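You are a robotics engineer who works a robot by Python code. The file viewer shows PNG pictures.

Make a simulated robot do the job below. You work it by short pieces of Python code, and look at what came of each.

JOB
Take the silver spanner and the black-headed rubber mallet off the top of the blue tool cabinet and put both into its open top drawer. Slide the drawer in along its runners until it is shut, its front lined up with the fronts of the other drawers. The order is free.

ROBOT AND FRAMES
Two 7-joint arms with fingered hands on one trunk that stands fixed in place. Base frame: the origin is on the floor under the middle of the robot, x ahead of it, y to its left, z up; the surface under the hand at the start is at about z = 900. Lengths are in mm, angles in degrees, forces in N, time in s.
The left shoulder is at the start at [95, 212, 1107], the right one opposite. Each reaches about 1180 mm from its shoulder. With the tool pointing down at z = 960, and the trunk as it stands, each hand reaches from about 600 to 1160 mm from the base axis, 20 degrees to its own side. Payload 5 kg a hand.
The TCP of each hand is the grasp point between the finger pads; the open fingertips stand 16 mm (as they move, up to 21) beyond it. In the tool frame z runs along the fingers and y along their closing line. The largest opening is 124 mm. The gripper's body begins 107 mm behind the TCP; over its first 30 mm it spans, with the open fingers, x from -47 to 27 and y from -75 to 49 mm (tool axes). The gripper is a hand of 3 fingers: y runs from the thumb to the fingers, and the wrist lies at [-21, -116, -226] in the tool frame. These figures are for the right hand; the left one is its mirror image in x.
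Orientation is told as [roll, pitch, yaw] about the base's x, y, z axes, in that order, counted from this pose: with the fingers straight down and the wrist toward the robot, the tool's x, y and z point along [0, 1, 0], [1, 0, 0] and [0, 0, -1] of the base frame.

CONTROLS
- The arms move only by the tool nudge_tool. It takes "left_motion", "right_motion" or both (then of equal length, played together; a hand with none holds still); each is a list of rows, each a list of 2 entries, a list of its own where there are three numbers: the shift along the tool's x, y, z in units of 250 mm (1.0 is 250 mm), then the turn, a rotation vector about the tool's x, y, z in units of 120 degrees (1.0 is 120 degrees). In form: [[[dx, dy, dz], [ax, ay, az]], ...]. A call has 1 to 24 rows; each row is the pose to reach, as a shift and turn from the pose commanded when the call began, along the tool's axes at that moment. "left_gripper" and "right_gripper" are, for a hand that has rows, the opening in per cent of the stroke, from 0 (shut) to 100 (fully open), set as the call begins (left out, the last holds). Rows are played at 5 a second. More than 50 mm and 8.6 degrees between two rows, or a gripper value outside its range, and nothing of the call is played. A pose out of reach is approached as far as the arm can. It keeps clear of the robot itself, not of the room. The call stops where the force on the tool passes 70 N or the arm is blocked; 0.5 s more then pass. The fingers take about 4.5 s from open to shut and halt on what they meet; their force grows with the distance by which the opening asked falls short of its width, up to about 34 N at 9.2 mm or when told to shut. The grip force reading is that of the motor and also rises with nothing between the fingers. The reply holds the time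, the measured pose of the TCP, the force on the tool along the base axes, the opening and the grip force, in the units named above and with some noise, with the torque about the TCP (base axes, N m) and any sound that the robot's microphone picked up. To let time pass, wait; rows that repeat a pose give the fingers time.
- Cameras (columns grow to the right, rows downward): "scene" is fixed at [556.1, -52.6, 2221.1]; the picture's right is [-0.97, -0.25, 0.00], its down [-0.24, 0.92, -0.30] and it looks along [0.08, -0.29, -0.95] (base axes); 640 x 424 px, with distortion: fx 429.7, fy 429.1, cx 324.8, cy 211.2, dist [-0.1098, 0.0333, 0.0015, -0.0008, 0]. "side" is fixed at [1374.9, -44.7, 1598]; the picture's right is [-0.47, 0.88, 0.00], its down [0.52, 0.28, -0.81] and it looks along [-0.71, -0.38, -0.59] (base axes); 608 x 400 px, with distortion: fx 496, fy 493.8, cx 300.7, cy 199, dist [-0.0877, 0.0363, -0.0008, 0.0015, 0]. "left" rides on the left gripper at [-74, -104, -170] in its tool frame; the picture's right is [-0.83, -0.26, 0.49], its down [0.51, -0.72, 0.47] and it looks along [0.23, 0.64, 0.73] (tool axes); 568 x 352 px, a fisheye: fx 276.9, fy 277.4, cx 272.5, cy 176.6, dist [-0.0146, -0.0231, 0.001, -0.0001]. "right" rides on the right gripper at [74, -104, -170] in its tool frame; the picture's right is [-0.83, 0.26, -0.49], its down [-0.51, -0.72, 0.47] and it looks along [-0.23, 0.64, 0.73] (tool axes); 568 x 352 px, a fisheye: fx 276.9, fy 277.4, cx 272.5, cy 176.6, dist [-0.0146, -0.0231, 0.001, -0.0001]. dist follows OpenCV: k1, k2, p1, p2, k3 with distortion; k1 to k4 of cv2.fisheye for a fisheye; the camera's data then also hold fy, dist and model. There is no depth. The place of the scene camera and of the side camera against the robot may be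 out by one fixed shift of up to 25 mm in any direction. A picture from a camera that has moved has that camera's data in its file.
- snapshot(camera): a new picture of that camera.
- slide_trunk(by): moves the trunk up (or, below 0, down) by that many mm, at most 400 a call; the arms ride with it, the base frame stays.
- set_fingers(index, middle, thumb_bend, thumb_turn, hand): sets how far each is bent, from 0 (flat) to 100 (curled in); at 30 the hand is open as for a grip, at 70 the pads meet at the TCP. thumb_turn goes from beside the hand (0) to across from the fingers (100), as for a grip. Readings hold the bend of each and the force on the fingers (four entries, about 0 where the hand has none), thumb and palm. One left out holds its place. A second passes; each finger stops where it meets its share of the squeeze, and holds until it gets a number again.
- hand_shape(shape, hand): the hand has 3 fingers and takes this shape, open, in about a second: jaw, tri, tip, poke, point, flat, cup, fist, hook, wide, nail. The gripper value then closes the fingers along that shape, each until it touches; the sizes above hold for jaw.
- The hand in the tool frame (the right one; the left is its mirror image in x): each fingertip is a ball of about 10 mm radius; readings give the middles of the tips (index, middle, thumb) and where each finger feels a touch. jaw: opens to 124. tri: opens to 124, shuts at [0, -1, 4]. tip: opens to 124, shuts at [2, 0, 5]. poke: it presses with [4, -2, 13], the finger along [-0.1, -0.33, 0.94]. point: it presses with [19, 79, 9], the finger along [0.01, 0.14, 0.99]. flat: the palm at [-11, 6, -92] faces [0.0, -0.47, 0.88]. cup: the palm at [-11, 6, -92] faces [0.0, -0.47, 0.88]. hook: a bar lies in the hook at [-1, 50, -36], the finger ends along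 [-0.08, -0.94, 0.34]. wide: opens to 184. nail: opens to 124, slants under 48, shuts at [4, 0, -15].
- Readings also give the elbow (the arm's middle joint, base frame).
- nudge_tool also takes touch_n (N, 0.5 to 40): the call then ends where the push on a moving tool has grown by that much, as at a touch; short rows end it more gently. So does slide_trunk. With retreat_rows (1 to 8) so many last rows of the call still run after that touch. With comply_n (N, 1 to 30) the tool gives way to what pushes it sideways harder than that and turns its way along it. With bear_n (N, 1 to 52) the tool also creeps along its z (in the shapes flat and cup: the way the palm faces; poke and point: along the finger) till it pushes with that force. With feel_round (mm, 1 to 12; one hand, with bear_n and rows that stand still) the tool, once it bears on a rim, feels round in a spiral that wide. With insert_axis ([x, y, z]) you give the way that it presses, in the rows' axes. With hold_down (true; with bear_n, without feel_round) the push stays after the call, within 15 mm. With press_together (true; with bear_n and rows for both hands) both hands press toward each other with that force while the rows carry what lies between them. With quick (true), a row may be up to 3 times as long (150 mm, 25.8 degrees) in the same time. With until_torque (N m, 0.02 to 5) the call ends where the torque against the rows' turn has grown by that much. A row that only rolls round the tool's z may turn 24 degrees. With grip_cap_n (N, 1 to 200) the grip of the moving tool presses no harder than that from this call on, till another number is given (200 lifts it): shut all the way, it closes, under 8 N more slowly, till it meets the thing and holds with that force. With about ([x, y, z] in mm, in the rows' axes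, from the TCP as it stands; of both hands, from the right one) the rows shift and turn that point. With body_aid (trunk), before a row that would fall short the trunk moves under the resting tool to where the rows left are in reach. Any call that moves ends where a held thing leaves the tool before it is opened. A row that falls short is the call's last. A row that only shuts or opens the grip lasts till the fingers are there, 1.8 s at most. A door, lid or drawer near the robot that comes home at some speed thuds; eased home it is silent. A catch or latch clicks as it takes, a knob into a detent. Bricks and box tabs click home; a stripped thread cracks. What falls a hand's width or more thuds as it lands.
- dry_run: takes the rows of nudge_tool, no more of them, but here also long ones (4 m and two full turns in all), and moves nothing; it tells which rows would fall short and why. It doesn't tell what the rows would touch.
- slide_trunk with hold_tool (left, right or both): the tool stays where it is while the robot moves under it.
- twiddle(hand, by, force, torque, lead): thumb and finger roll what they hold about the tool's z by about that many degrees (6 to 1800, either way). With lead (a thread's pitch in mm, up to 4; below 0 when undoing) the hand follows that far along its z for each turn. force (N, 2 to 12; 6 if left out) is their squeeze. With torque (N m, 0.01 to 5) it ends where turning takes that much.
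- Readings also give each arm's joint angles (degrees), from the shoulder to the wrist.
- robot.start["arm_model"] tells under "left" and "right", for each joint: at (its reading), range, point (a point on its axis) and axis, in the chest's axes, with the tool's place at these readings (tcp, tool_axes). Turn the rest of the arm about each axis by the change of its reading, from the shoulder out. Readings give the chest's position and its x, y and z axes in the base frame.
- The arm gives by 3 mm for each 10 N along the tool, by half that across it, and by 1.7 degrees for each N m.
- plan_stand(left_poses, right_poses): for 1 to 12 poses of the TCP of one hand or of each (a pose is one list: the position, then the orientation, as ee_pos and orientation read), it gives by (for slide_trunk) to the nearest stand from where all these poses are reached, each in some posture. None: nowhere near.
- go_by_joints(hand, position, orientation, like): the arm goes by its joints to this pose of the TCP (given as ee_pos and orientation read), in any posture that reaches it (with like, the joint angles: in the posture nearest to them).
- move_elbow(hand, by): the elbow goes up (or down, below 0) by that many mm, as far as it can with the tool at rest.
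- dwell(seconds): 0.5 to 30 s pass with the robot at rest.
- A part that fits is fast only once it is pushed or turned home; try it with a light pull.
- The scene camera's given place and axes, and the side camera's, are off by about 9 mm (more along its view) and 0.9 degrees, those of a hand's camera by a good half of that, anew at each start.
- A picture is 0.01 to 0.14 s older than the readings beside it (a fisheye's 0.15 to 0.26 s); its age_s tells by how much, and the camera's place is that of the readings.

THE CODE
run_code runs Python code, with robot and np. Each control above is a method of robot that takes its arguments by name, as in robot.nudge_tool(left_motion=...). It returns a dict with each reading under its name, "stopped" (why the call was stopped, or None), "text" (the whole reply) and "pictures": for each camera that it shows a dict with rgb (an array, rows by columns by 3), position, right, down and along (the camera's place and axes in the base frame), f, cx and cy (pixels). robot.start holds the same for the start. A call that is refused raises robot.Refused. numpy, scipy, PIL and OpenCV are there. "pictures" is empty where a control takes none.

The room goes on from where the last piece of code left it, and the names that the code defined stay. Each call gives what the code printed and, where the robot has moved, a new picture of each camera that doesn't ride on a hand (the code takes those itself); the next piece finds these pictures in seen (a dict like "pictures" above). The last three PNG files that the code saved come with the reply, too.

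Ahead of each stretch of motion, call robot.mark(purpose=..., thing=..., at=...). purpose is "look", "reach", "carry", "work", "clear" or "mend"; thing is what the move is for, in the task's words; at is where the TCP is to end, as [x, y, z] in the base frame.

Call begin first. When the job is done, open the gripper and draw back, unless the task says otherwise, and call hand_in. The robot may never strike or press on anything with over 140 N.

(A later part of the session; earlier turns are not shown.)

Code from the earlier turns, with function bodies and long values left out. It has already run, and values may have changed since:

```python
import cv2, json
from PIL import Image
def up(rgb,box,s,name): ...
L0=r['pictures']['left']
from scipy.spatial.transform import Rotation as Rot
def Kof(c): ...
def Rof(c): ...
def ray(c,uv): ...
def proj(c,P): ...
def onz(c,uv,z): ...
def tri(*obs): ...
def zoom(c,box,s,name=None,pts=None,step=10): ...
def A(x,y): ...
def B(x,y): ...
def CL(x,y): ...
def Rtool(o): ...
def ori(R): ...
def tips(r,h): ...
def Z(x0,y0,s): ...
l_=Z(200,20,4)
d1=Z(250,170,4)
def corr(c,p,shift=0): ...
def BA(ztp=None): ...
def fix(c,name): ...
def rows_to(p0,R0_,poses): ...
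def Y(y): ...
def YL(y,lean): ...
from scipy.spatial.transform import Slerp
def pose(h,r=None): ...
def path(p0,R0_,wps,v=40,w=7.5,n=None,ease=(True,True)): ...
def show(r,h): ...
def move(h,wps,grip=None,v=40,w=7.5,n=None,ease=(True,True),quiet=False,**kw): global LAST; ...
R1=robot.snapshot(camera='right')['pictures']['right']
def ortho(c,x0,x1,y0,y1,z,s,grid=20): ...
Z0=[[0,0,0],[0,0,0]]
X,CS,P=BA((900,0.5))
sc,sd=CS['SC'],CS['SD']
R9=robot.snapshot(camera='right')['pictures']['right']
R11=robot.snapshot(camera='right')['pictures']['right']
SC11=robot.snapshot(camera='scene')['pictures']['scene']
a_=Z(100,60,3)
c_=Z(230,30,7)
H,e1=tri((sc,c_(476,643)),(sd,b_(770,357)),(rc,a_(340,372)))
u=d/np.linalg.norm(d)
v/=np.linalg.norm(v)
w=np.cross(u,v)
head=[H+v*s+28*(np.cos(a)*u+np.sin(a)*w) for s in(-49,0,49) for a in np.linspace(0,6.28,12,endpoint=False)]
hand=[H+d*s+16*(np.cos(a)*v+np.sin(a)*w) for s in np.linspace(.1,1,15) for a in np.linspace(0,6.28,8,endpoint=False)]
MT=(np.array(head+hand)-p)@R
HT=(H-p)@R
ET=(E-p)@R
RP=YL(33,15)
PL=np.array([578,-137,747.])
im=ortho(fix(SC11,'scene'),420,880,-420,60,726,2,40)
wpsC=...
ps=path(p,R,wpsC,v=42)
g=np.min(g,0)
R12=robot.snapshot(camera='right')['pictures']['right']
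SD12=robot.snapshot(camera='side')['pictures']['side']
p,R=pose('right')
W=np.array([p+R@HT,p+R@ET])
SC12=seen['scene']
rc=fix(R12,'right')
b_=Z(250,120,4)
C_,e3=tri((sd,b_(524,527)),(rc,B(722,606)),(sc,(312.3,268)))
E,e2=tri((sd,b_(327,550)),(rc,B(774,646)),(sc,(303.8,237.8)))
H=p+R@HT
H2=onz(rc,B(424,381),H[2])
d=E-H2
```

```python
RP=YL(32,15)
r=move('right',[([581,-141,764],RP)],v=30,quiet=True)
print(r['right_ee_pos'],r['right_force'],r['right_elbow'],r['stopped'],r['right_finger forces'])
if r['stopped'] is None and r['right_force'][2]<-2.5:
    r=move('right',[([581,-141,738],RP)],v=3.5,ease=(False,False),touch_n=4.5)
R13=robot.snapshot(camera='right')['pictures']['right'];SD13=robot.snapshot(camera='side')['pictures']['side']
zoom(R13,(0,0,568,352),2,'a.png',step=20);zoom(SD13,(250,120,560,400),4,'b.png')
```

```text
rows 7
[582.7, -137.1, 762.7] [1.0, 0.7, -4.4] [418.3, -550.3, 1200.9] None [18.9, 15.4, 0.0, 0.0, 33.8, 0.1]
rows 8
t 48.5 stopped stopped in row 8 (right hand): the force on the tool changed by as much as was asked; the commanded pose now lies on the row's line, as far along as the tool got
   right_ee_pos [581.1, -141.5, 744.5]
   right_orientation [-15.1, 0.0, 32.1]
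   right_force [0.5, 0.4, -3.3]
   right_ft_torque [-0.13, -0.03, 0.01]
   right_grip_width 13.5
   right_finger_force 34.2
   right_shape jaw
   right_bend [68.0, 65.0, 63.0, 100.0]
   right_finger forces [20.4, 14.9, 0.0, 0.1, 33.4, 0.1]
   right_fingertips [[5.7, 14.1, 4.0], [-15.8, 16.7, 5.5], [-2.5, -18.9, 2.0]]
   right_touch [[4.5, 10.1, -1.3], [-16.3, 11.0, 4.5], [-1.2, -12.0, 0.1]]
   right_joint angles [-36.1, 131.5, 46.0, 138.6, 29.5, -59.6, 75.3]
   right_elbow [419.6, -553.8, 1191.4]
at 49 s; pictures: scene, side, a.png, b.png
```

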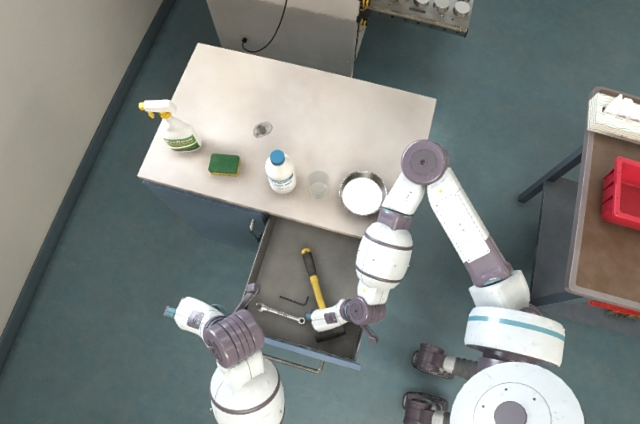

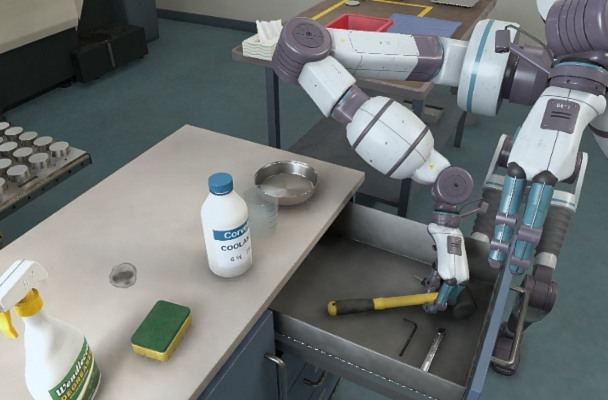

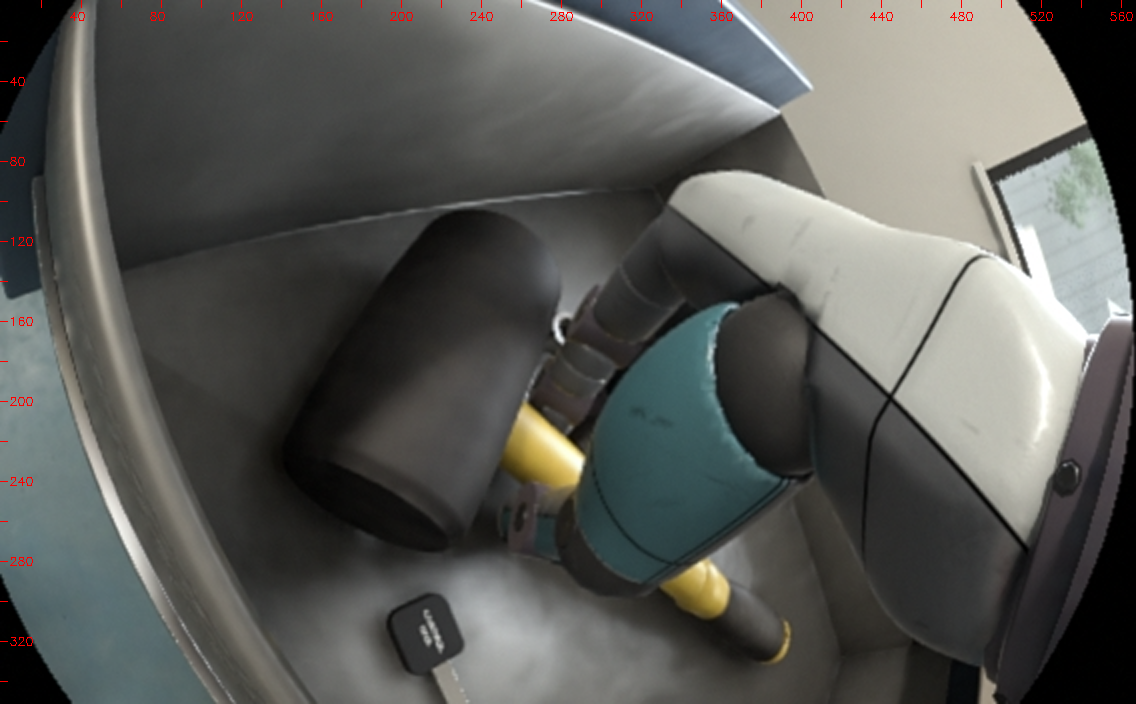

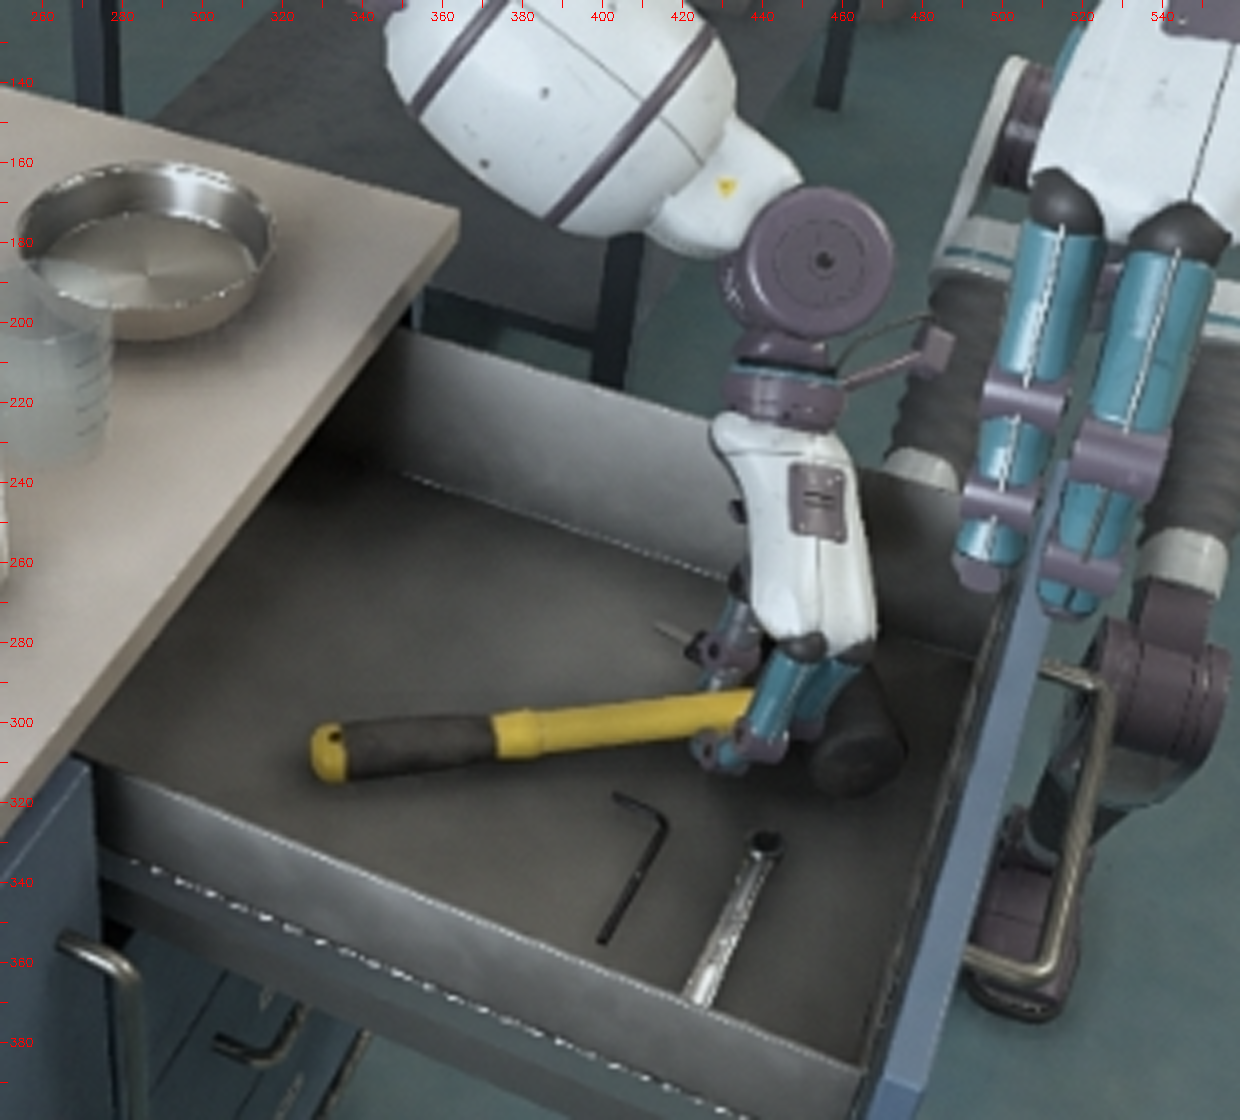

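```python
robot.mark(purpose='clear',thing='black-headed rubber mallet',at=[590,-400,1130])
p,R=pose('right')
ps=[(p,R)]*4+path(p,R,[(p-45*R[:,2],R),([580,-140,900],YL(32,10)),([590,-240,1050],YL(28,4)),([590,-400,1130],Y(20))],v=45)
print(len(ps),robot.dry_run(right_motion=rows_to(p,R,ps))['text'])
LAST=r=robot.nudge_tool(right_motion=rows_to(p,R,ps),right_gripper=38)
show(r,'right');print(r['text'][-300:])
def TL(th): return Y(-90)@Rot.from_euler('x',-th,degrees=True).as_matrix()
HB=np.array([644,37.5,824.])
for th in (50,60):
    RH=TL(th);print(RH[:,2],ori(RH))
    p,R=pose('left')
    mid=Slerp([0,1],Rot.from_matrix([R,RH]))(0.5).as_matrix()
    wpsL=[([745,70,1020],mid),(HB-100*RH[:,2]+[6,0,6],RH),(HB-55*RH[:,2],RH)]
    ps=path(p,R,wpsL,v=45,w=8)
    print(len(ps),robot.dry_run(left_motion=rows_to(p,R,ps+[(HB,RH),(HB-[0,130,0],RH),(HB-[0,260,0],RH),(HB-[0,390,0],RH)]))['text'])
SC14=robot.snapshot(camera='scene')['pictures']['scene']
zoom(SC14,(230,200,400,390),6,'a.png')
```

```text
18 every row is in reach
right fingertips at the last pose, as now bent (base frame): [[602.0, -391.0, 1127.0], [612.0, -410.0, 1126.0], [573.0, -410.0, 1128.0]]
t 54.5 stopped None
   right_ee_pos [593.8, -403.3, 1129.0]
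   right_orientation [0.0, 0.0, 20.0]
   right_force [0.2, -0.5, 0.0]
   right_ft_torque [0.01, 0.02, -0.02]
   right_grip_width 46.6
   right_finger_force 0.0
   right_shape jaw
   right_bend [55.0, 55.0, 55.0, 100.0]
   right_finger forces [0.1, 0.0, 0.0, 0.1, 0.0, 0.0]
   right_fingertips [[9.8, 32.9, 5.0], [-15.3, 33.8, 4.9], [0.6, -35.3, 3.9]]
   right_joint angles [11.6, 97.1, 53.1, 118.7, 100.3, -76.3, 16.6]
   right_elbow [150.7, -682.4, 1179.9]
 97.1, 53.1, 118.7, 100.3, -76.3, 16.6]
right_elbow: [150.7, -682.4, 1179.9]
right joints allow a turn about the tool's z of: [170.0, -180.0]
trunk travel left (down, up): [-295.0, 268.0]
chest position: [79.0, 0.1, 1117.9]
chest axes: [[0.8172, 0.0, -0.5763], [0.0, 1.0, 0.0], [0.5763, 0.0, 0.8172]]
[ 0.   -0.77 -0.64] [  0. -50. -90.]
16 every row is in reach
left fingertips at the last pose, as now bent (base frame): [[635.0, -401.0, 876.0], [660.0, -401.0, 875.0], [644.0, -307.0, 768.0]]
[ 0.   -0.87 -0.5 ] [ -0. -60. -90.]
17 every row is in reach
left fingertips at the last pose, as now bent (base frame): [[635.0, -391.0, 884.0], [660.0, -392.0, 883.0], [644.0, -318.0, 761.0]]
at 55 s; pictures: scene, side, a.png
```

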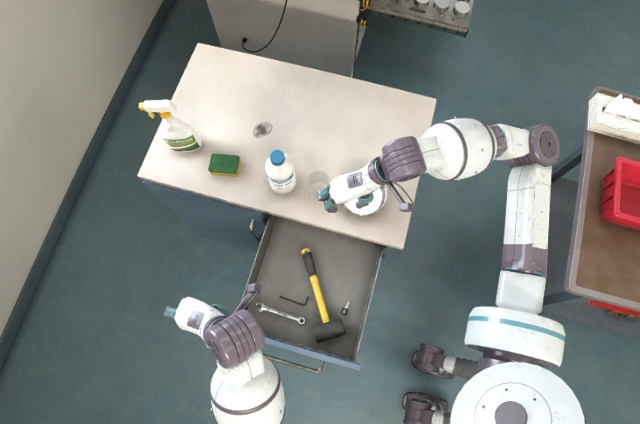

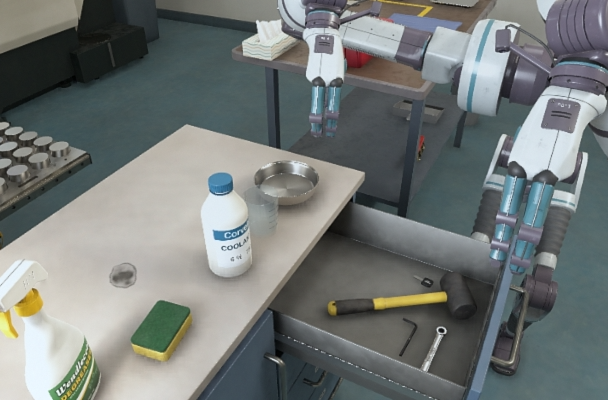

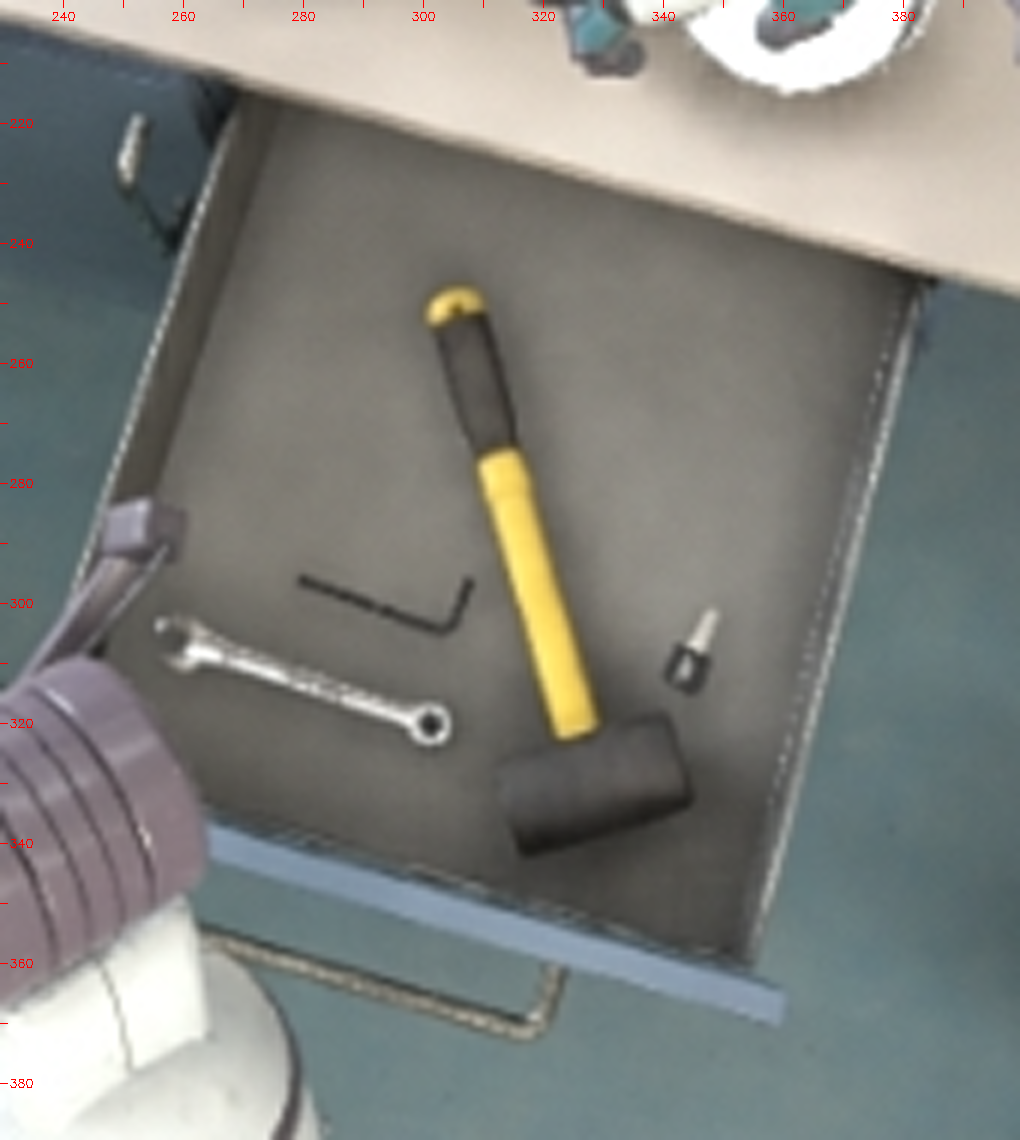

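```python
R15=robot.snapshot(camera='right')['pictures']['right']
ims=[ortho(fix(c,n),-400,2200,-600,1800,0,0.22,400) for c,n in ((R12,'right'),(L0,'left'),(R15,'right'),(SC14,'scene'))]
Image.fromarray(np.vstack([np.hstack(ims[:2]),np.hstack(ims[2:])])).save('a.png')
el=[[300,650,1000],[450,520,950],[623,340,850],[450,520,0],[300,650,0]]
a=zoom(R1,(0,0,568,352),2,step=20,pts=proj(R1,el));b=zoom(R9,(0,0,568,352),2,step=20,pts=proj(R9,el))
Image.fromarray(np.vstack([a,b])).save('b.png')
```

```text
at 55 s; pictures: a.png, b.png
```

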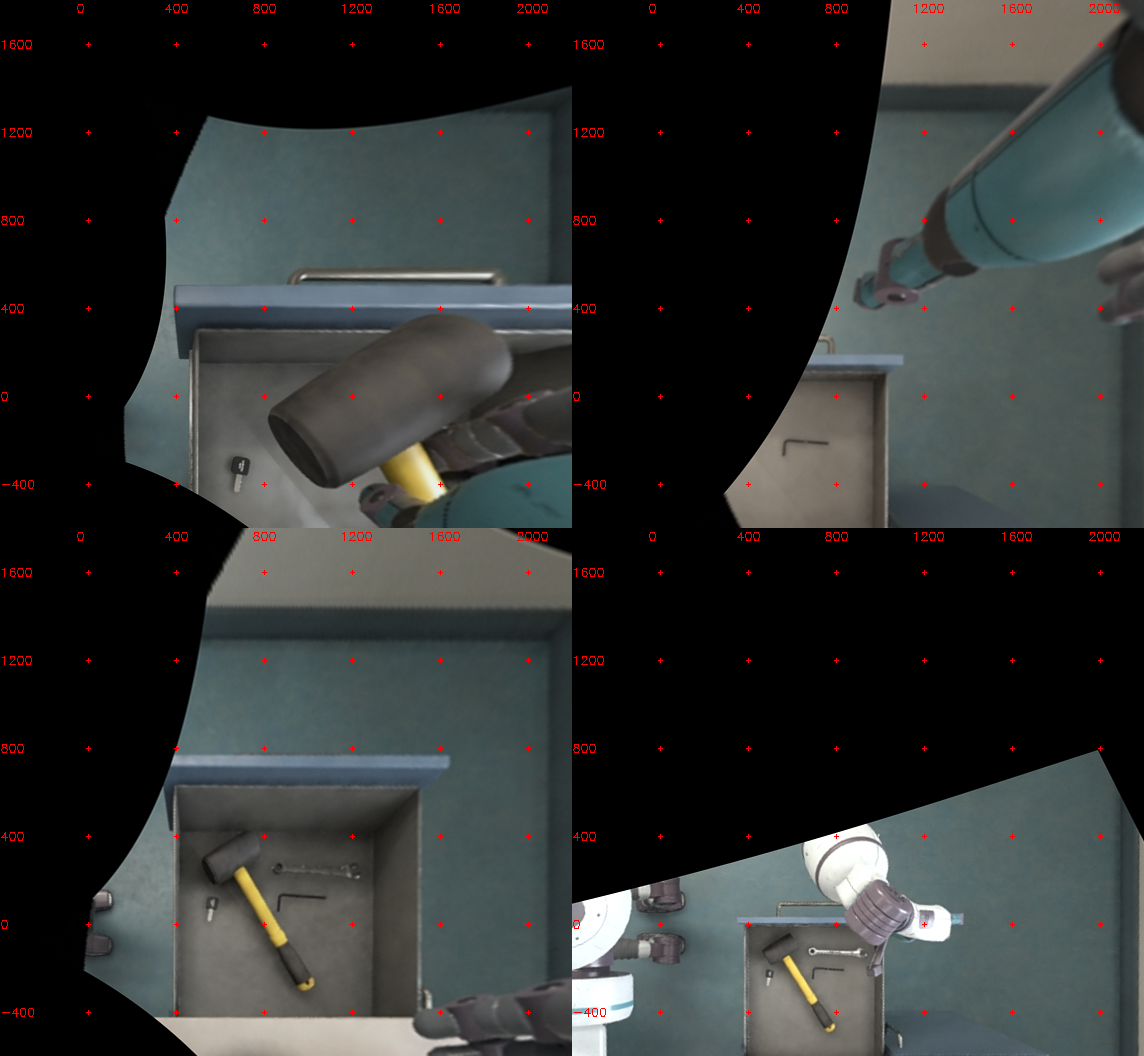

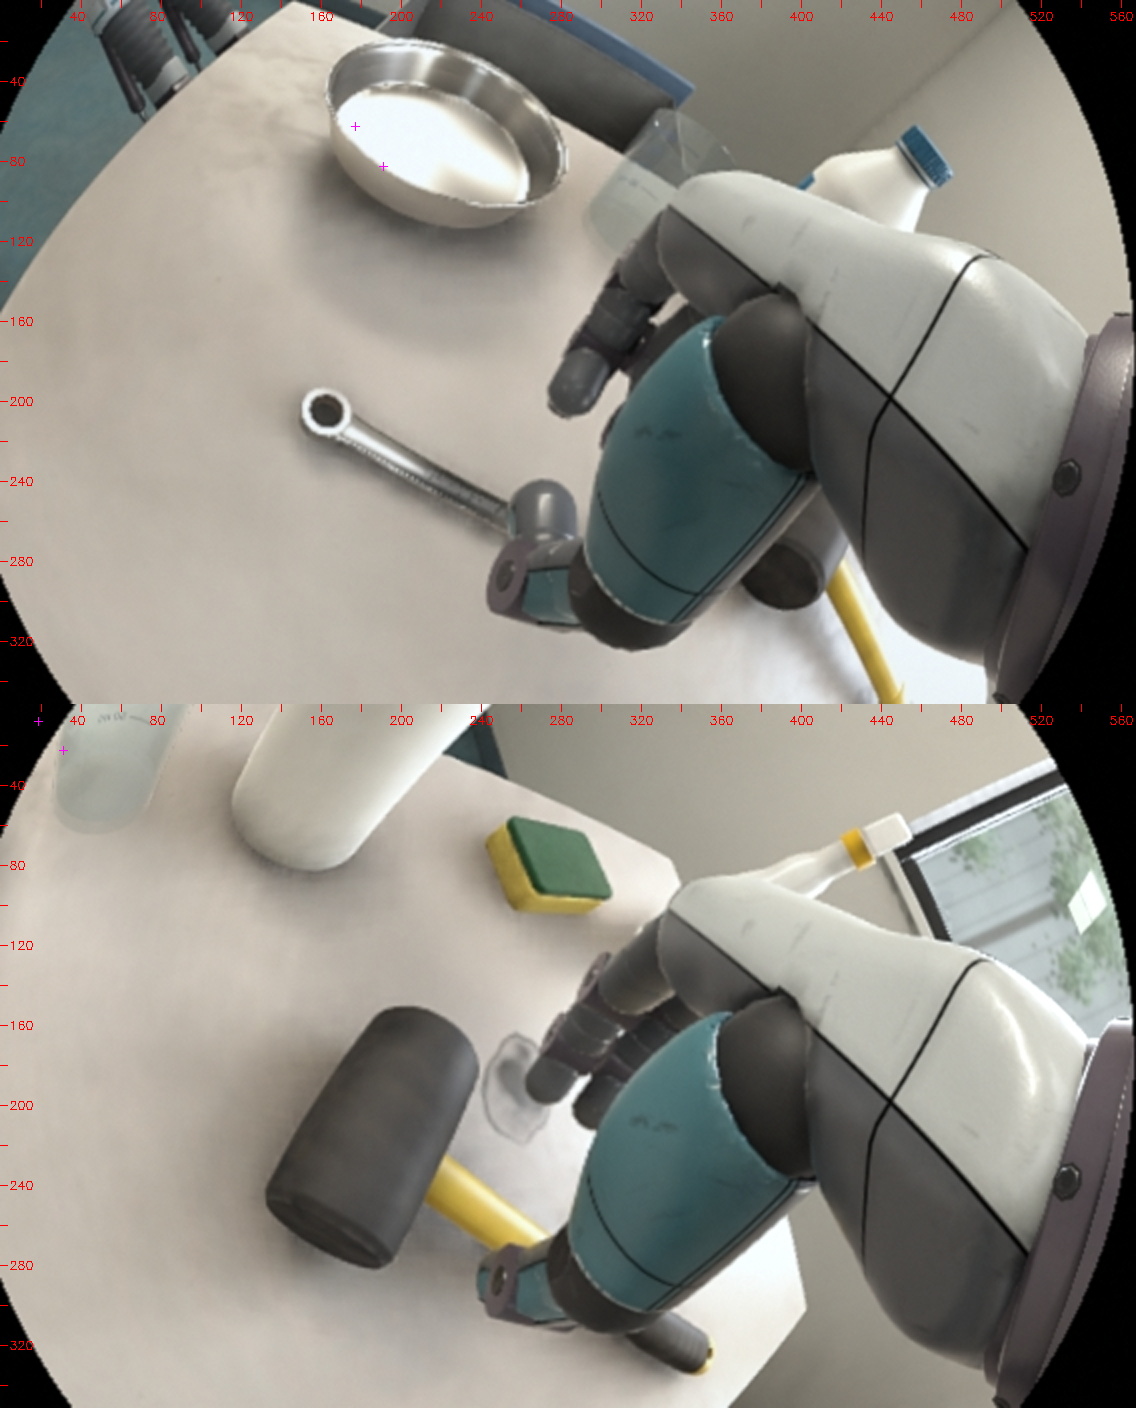

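```python
RH=TL(60);p,R=pose('left')
mid=Slerp([0,1],Rot.from_matrix([R,RH]))(0.5).as_matrix()
wpsL=[([745,75,1020],mid),(HB-100*RH[:,2]+[6,0,8],RH),(HB-55*RH[:,2],RH)]
robot.mark(purpose='reach',thing='top drawer',at=HB.tolist())
r=move('left',wpsL,grip=30,v=44,w=7.8)
L16=robot.snapshot(camera='left')['pictures']['left'];SD16=robot.snapshot(camera='side')['pictures']['side']
t=tips(r,'left');print(t)
bar=np.array([[x,37.5,824] for x in (560,600,644,690,730)])
zoom(L16,(0,0,568,352),2,'a.png',step=20,pts=proj(fix(L16,'left'),np.vstack([t,bar])));zoom(SD16,(460,250,608,400),6,'b.png',pts=proj(sd,np.vstack([t,bar])))
```

```text
rows 17
t 58.3 stopped None
   left_ee_pos [643.9, 84.8, 850.9]
   left_orientation [0.2, -60.2, -90.3]
   left_force [0.5, -0.2, -0.8]
   left_ft_torque [-0.01, 0.02, -0.01]
   left_grip_width 38.2
   left_finger_force 0.0
   left_shape jaw
   left_bend [58.0, 58.0, 58.0, 100.0]
   left_finger forces [0.0, 0.0, 0.0, 0.0, 0.0, 0.0]
   left_fingertips [[-7.8, 28.5, 4.9], [15.3, 27.8, 5.4], [-0.1, -30.4, 3.6]]
   left_joint angles [52.8, 26.8, -8.5, 102.4, 121.8, -74.1, -66.7]
   left_elbow [258.1, 421.4, 708.6]
[[636.02  66.4  873.18]
 [659.12  66.26 872.37]
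 [643.88  96.78 822.73]]
at 58 s; pictures: scene, side, a.png, b.png
```

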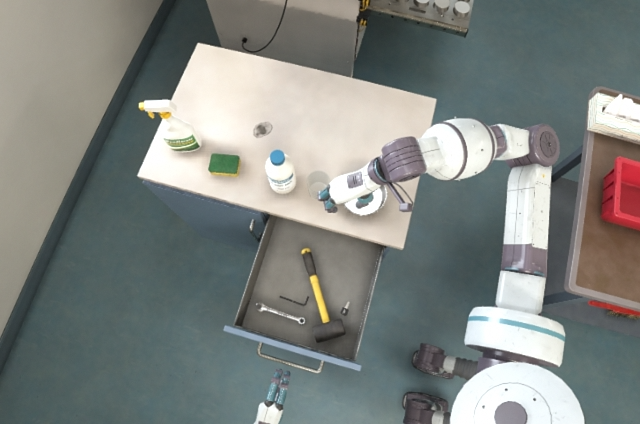

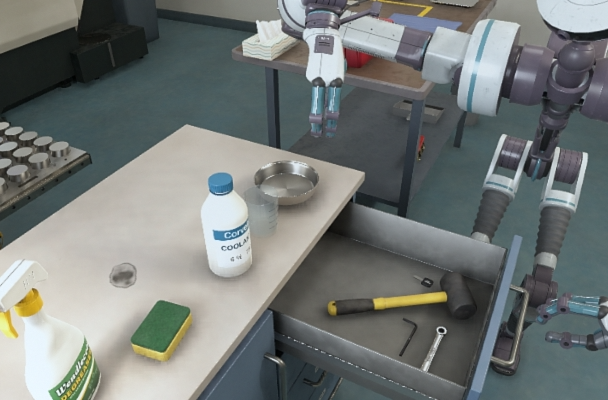

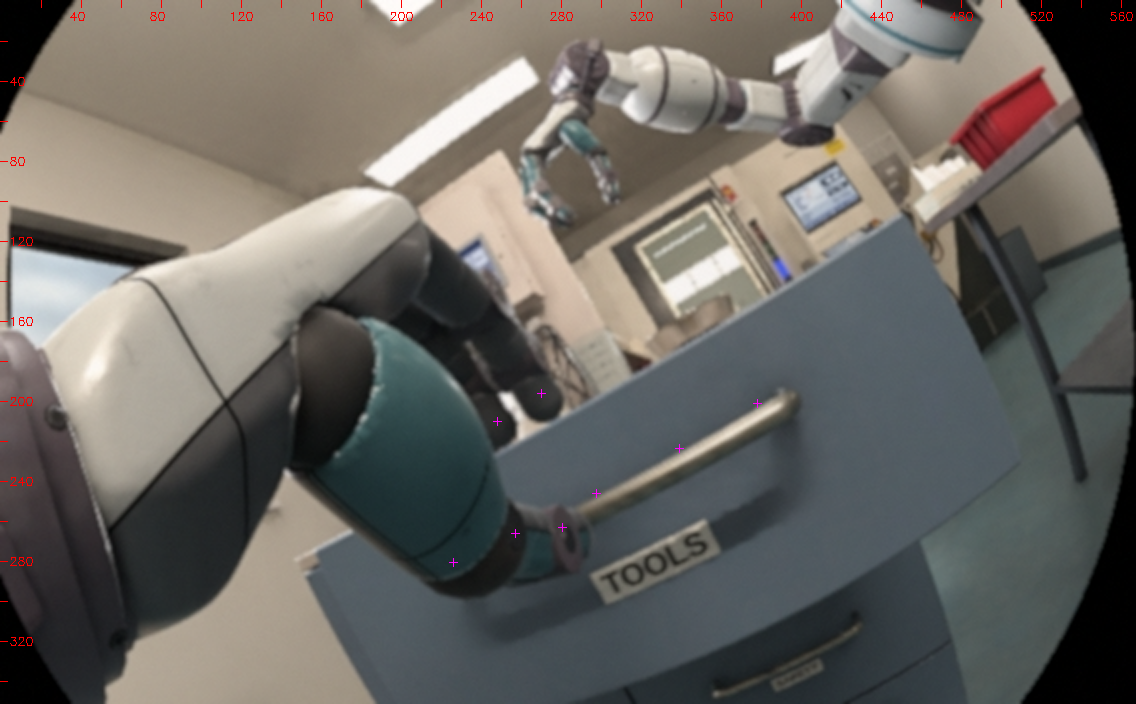

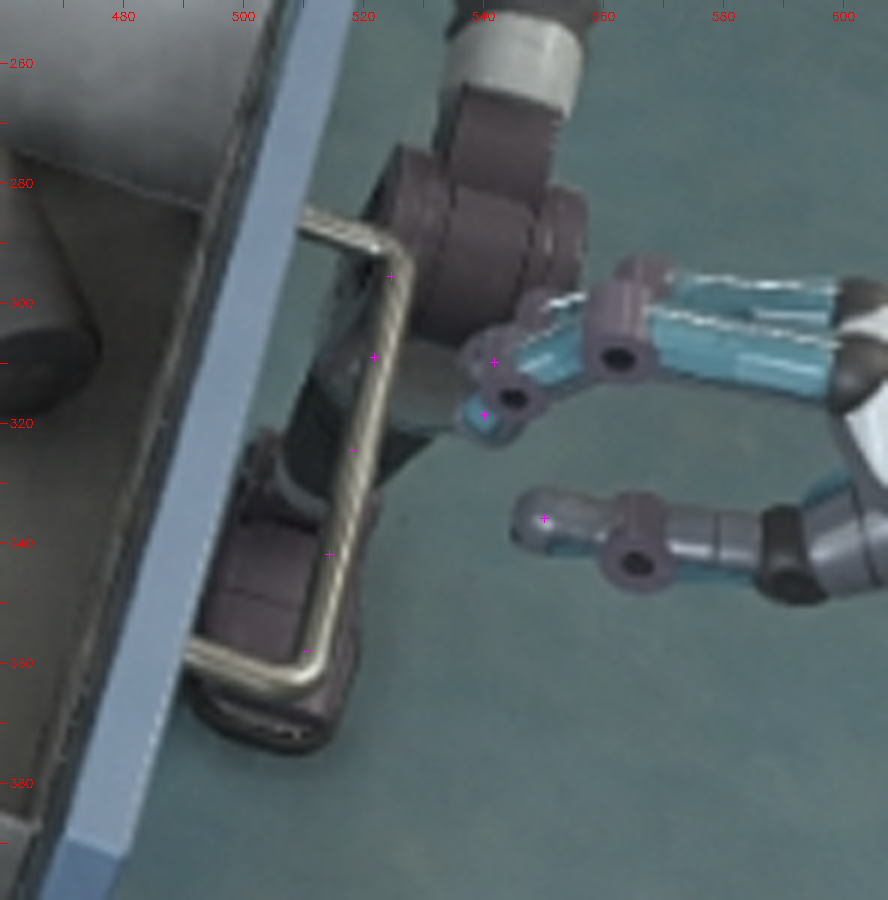

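```python
lc=fix(L16,'left');b_=Z(460,250,6)
c1=tri((lc,B(783,403)),(sd,b_(401,265)),(sc,A(595,1054)));print(c1)
HB=np.array([644,39.5,820.])
p,R=pose('left')
print(robot.dry_run(left_motion=rows_to(p,R,[(HB-[0,s,0],RH) for s in range(0,400,30)]))['text'])
robot.mark(purpose='reach',thing='top drawer',at=HB.tolist())
r=move('left',[(HB,RH)],v=16,grip=26,quiet=True);print(r['left_ee_pos'],r['left_force'],r['stopped'])
if r['stopped'] is None and np.linalg.norm(r['left_force'])<4:
    LAST=r=robot.nudge_tool(left_motion=[Z0]*2,left_gripper=0,grip_cap_n=25);show(r,'left')
L17=robot.snapshot(camera='left')['pictures']['left'];SD17=robot.snapshot(camera='side')['pictures']['side']
zoom(L17,(140,100,440,340),3,'a.png',step=20);zoom(SD17,(460,250,608,400),6,'b.png')
```

```text
(array([548.6,  39.2, 818.9]), [1.4, 1.3, 1.3])
every row is in reach
left fingertips at the last pose, as now bent (base frame): [[637.0, -368.0, 841.0], [660.0, -368.0, 841.0], [645.0, -338.0, 791.0]]
rows 6
[642.9, 40.4, 819.9] [-0.4, -1.0, 1.1] None
t 61.6 stopped None
   left_ee_pos [643.7, 40.4, 819.2]
   left_orientation [-0.1, -59.6, -90.0]
   left_force [0.0, -1.4, 0.6]
   left_mean force [-0.35, -0.9, 0.42]
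   left_ft_torque [-0.03, -0.04, -0.02]
   left_grip_width 6.6
   left_finger_force 24.6
   left_shape jaw
   left_bend [68.0, 67.0, 69.0, 100.0]
   left_finger forces [15.2, 9.6, 0.0, 0.0, 23.7, 0.1]
   left_fingertips [[-8.4, 13.8, 5.5], [15.0, 13.5, 4.6], [-0.4, -12.2, 3.4]]
   left_touch [[-7.7, 6.8, 2.9], [14.7, 6.9, 2.8], [0.3, -4.3, 3.0]]
   left_joint angles [52.3, 23.6, -11.8, 101.7, 118.1, -72.2, -68.4]
   left_elbow [256.3, 396.8, 694.1]
at 62 s; pictures: scene, side, a.png, b.png
```

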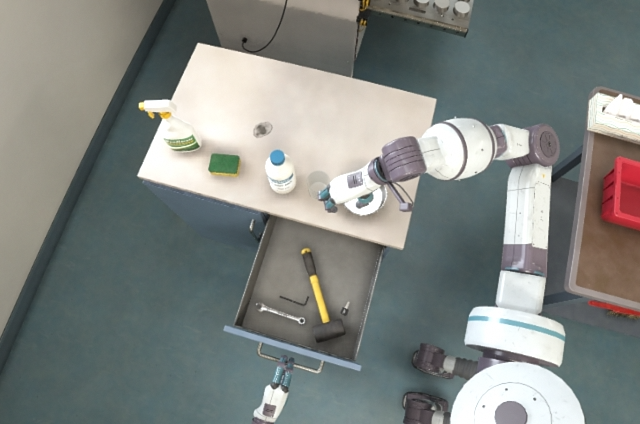

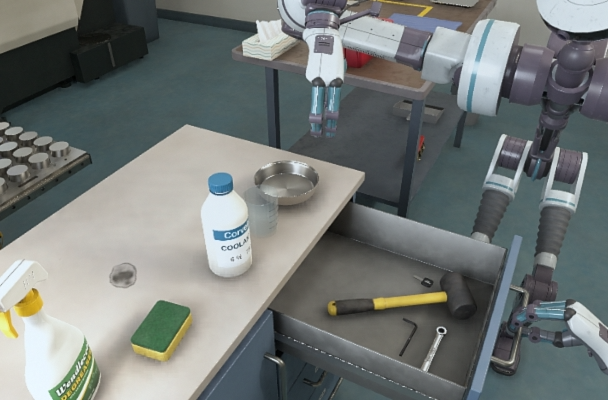

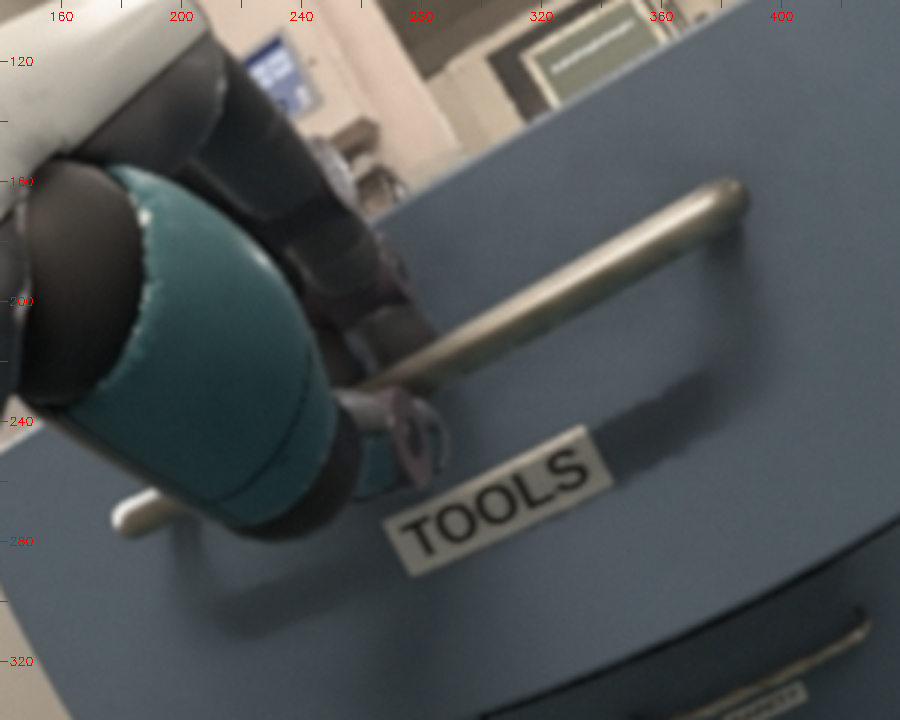

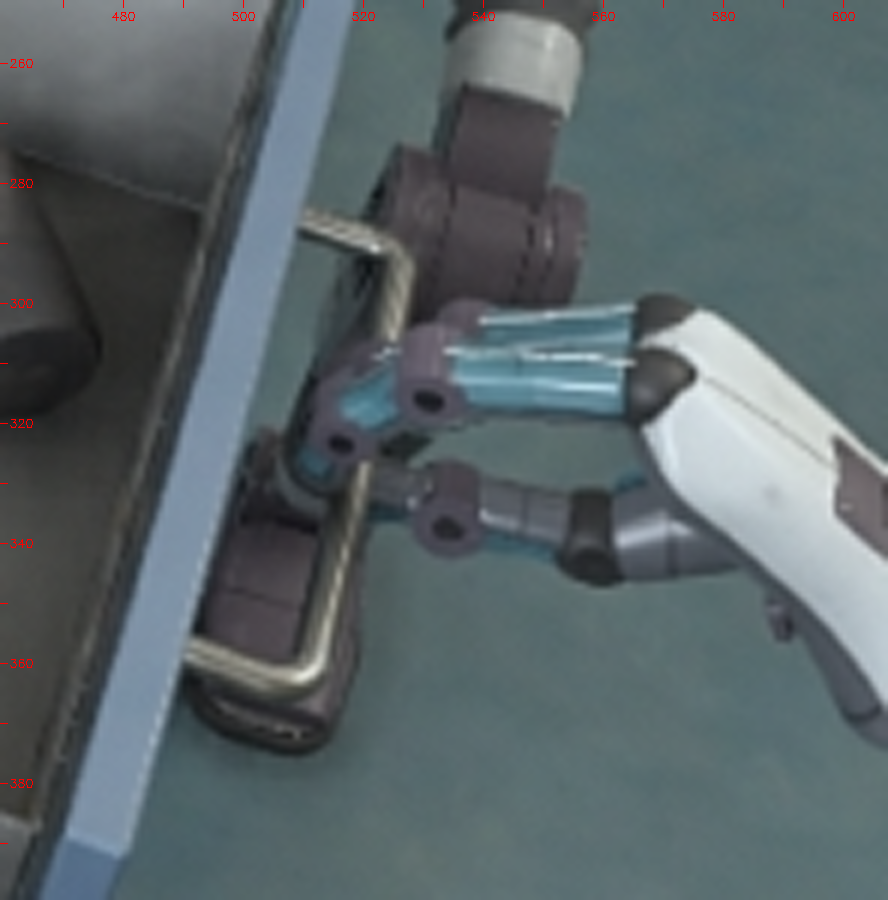

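```python
robot.mark(purpose='work',thing='top drawer',at=[644,-341,820])
p,R=pose('left')
ps=path(HB,RH,[(HB-[0,355,0],RH)],v=19)
LAST=r=robot.nudge_tool(left_motion=rows_to(HB,RH,ps),comply_n=10);show(r,'left');print(r['text'][:400])
L18=robot.snapshot(camera='left')['pictures']['left'];SD18=robot.snapshot(camera='side')['pictures']['side']
zoom(L18,(0,0,568,352),2,'a.png',step=20);zoom(SD18,(220,170,460,400),4,'b.png')
```

```text
t 66.3 stopped None
   left_ee_pos [643.8, -313.4, 820.5]
   left_orientation [-0.1, -59.6, -90.1]
   left_force [-2.6, 4.8, 2.5]
   left_ft_torque [0.0, -0.01, -0.06]
   left_grip_width 6.5
   left_finger_force 24.9
   left_shape jaw
   left_bend [68.0, 68.0, 68.0, 100.0]
   left_finger forces [14.7, 9.7, 0.1, 0.0, 25.1, 0.0]
   left_fingertips [[-8.1, 12.9, 4.0], [16.4, 13.1, 4.8], [0.3, -13.3, 3.2]]
   left_touch [[-8.6, 6.9, 2.7], [15.1, 7.2, 3.8], [0.0, -4.8, 2.3]]
   left_joint angles [60.4, -1.3, -33.0, 92.5, 94.1, -54.2, -65.1]
   left_elbow [324.1, 182.0, 684.2]
clock: 66.3
left_ee_pos: [643.8, -313.4, 820.5]
left_orientation: [-0.1, -59.6, -90.1]
left_force: [-2.6, 4.8, 2.5]
left_ft_torque: [0.0, -0.01, -0.06]
left_grip_width: 6.5
left_finger_force: 24.9
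left_shape: jaw
left_bend: [68.0, 68.0, 68.0, 100.0]
left_finger forces: [14.7, 9.7, 0.1, 0.0, 25.1, 0.0]
left_fingertips: [[-8.1, 12.9, 4.0], [16.4, 13.1, 4.8], [0.3, -13.3, 3.2]]
left_touch: [[-8.6, 6.
at 66 s; pictures: scene, side, a.png, b.png
```

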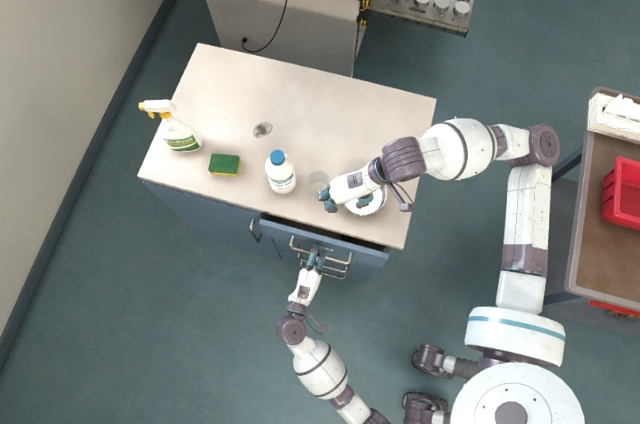

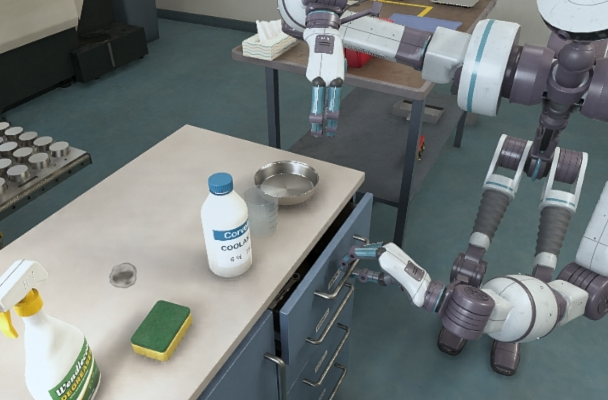

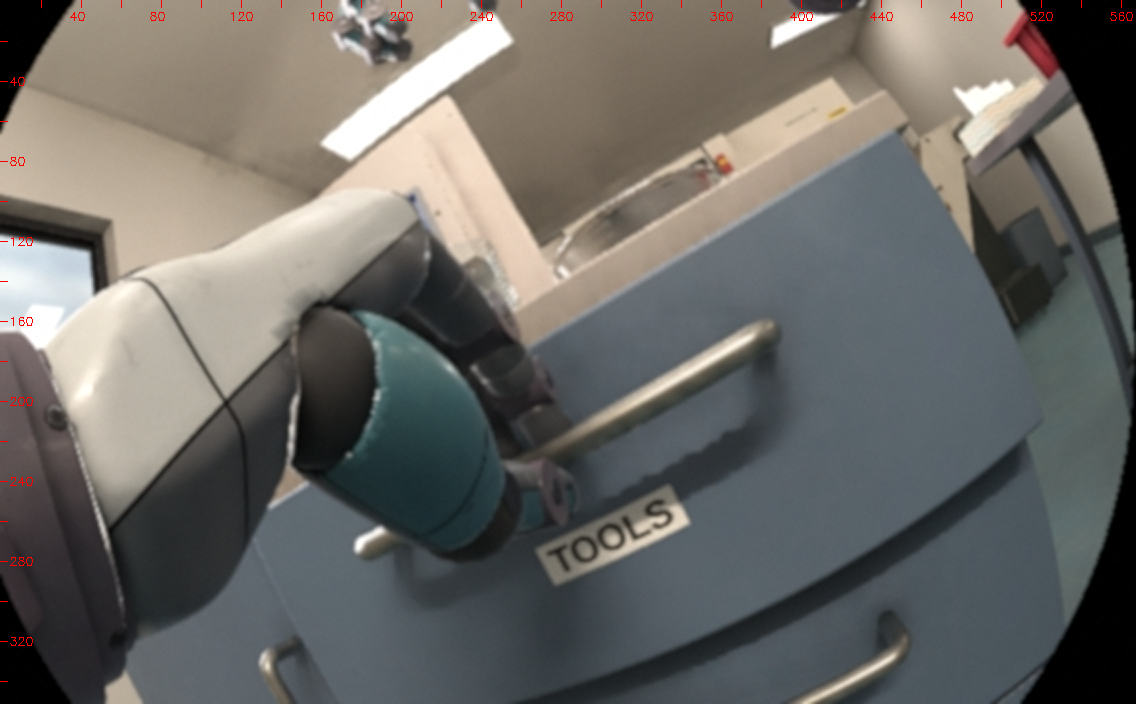

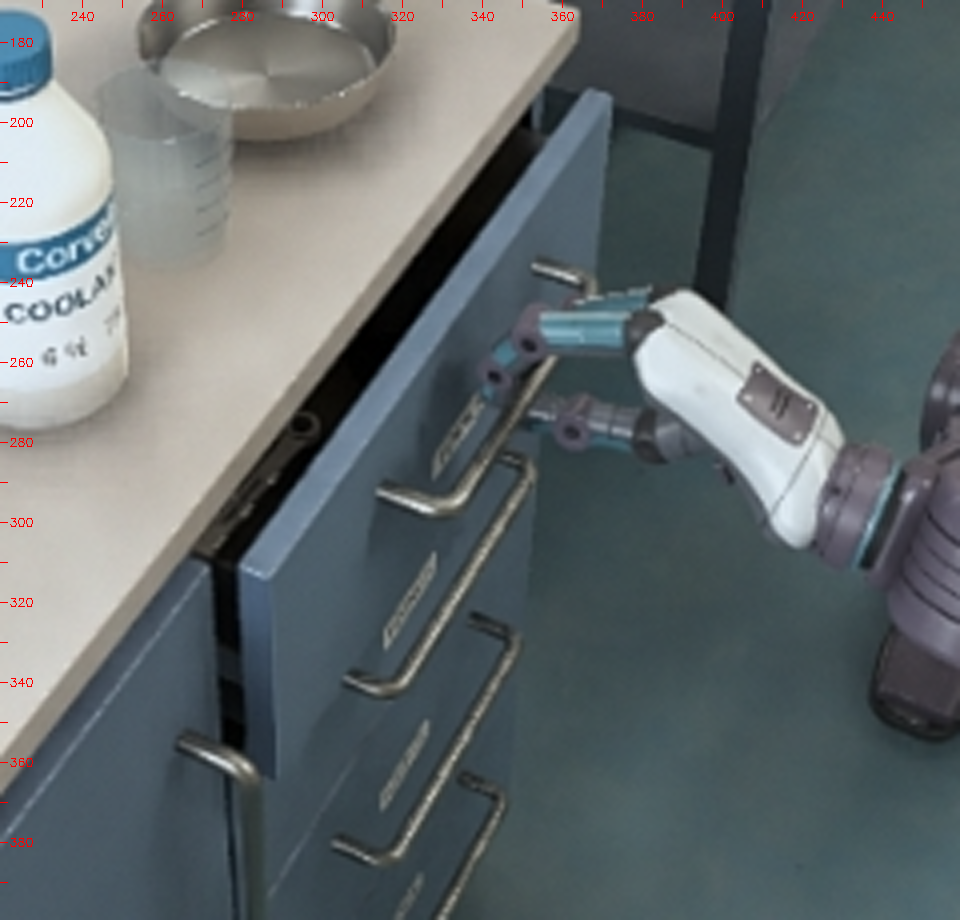

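```python
a0=HB-[0,355,0]
ps=path(a0,RH,[(a0-[0,38,0],RH)],v=3.5,ease=(False,False))
LAST=r=robot.nudge_tool(left_motion=rows_to(a0,RH,ps),touch_n=12);print(r['text'])
L19=robot.snapshot(camera='left')['pictures']['left'];SD19=robot.snapshot(camera='side')['pictures']['side'];R19=robot.snapshot(camera='right')['pictures']['right']
zoom(L19,(0,0,568,352),2,'a.png',step=20);zoom(SD19,(220,170,460,400),4,'b.png');zoom(R19,(100,0,400,352),3,'c.png',step=20)
```

```text
clock: 69.0
left_ee_pos: [645.6, -353.8, 813.1]
left_orientation: [-0.5, -59.7, -89.6]
left_force: [-2.5, 3.7, -8.7]
left_ft_torque: [-0.11, 0.02, 0.0]
left_grip_width: 4.8
left_finger_force: 25.3
left_shape: jaw
left_bend: [72.0, 72.0, 69.0, 100.0]
left_finger forces: [0.0, 1.0, 0.0, 0.0, 21.3, 0.0]
left_fingertips: [[-7.5, 6.4, 1.4], [14.4, 5.0, 1.6], [0.6, -7.4, 2.5]]
left_touch: [-, [11.8, 2.1, -4.2], [-1.6, -3.5, -7.4]]
left_joint angles: [64.2, -0.5, -40.2, 88.9, 98.4, -47.0, -67.3]
left_elbow: [350.7, 182.0, 698.6]
right_ee_pos: [595.5, -404.1, 1128.9]
right_orientation: [0.0, 0.1, 20.0]
right_force: [0.8, 0.2, 0.0]
right_ft_torque: [0.03, -0.01, 0.01]
right_grip_width: 46.6
right_finger_force: 0.0
right_shape: jaw
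right_bend: [55.0, 55.0, 55.0, 100.0]
right_finger forces: [0.0, 0.1, 0.0, 0.0, 0.0, 0.1]
right_fingertips: [[9.8, 32.9, 5.0], [-15.3, 33.8, 4.9], [0.6, -35.3, 3.9]]
right_joint angles: [11.6, 97.2, 53.1, 118.7, 100.3, -76.3, 16.6]
right_elbow: [150.6, -681.6, 1179.4]
left joints allow a turn about the tool's z of: [150.0, -170.0]
trunk travel left (down, up): [-295.0, 268.0]
chest position: [80.2, 0.8, 1117.5]
chest axes: [[0.8166, 0.0002, -0.5772], [0.0, 1.0, 0.0004], [0.5772, -0.0003, 0.8166]]
heard: click
at 69 s; pictures: scene, side, a.png, b.png, c.png
```

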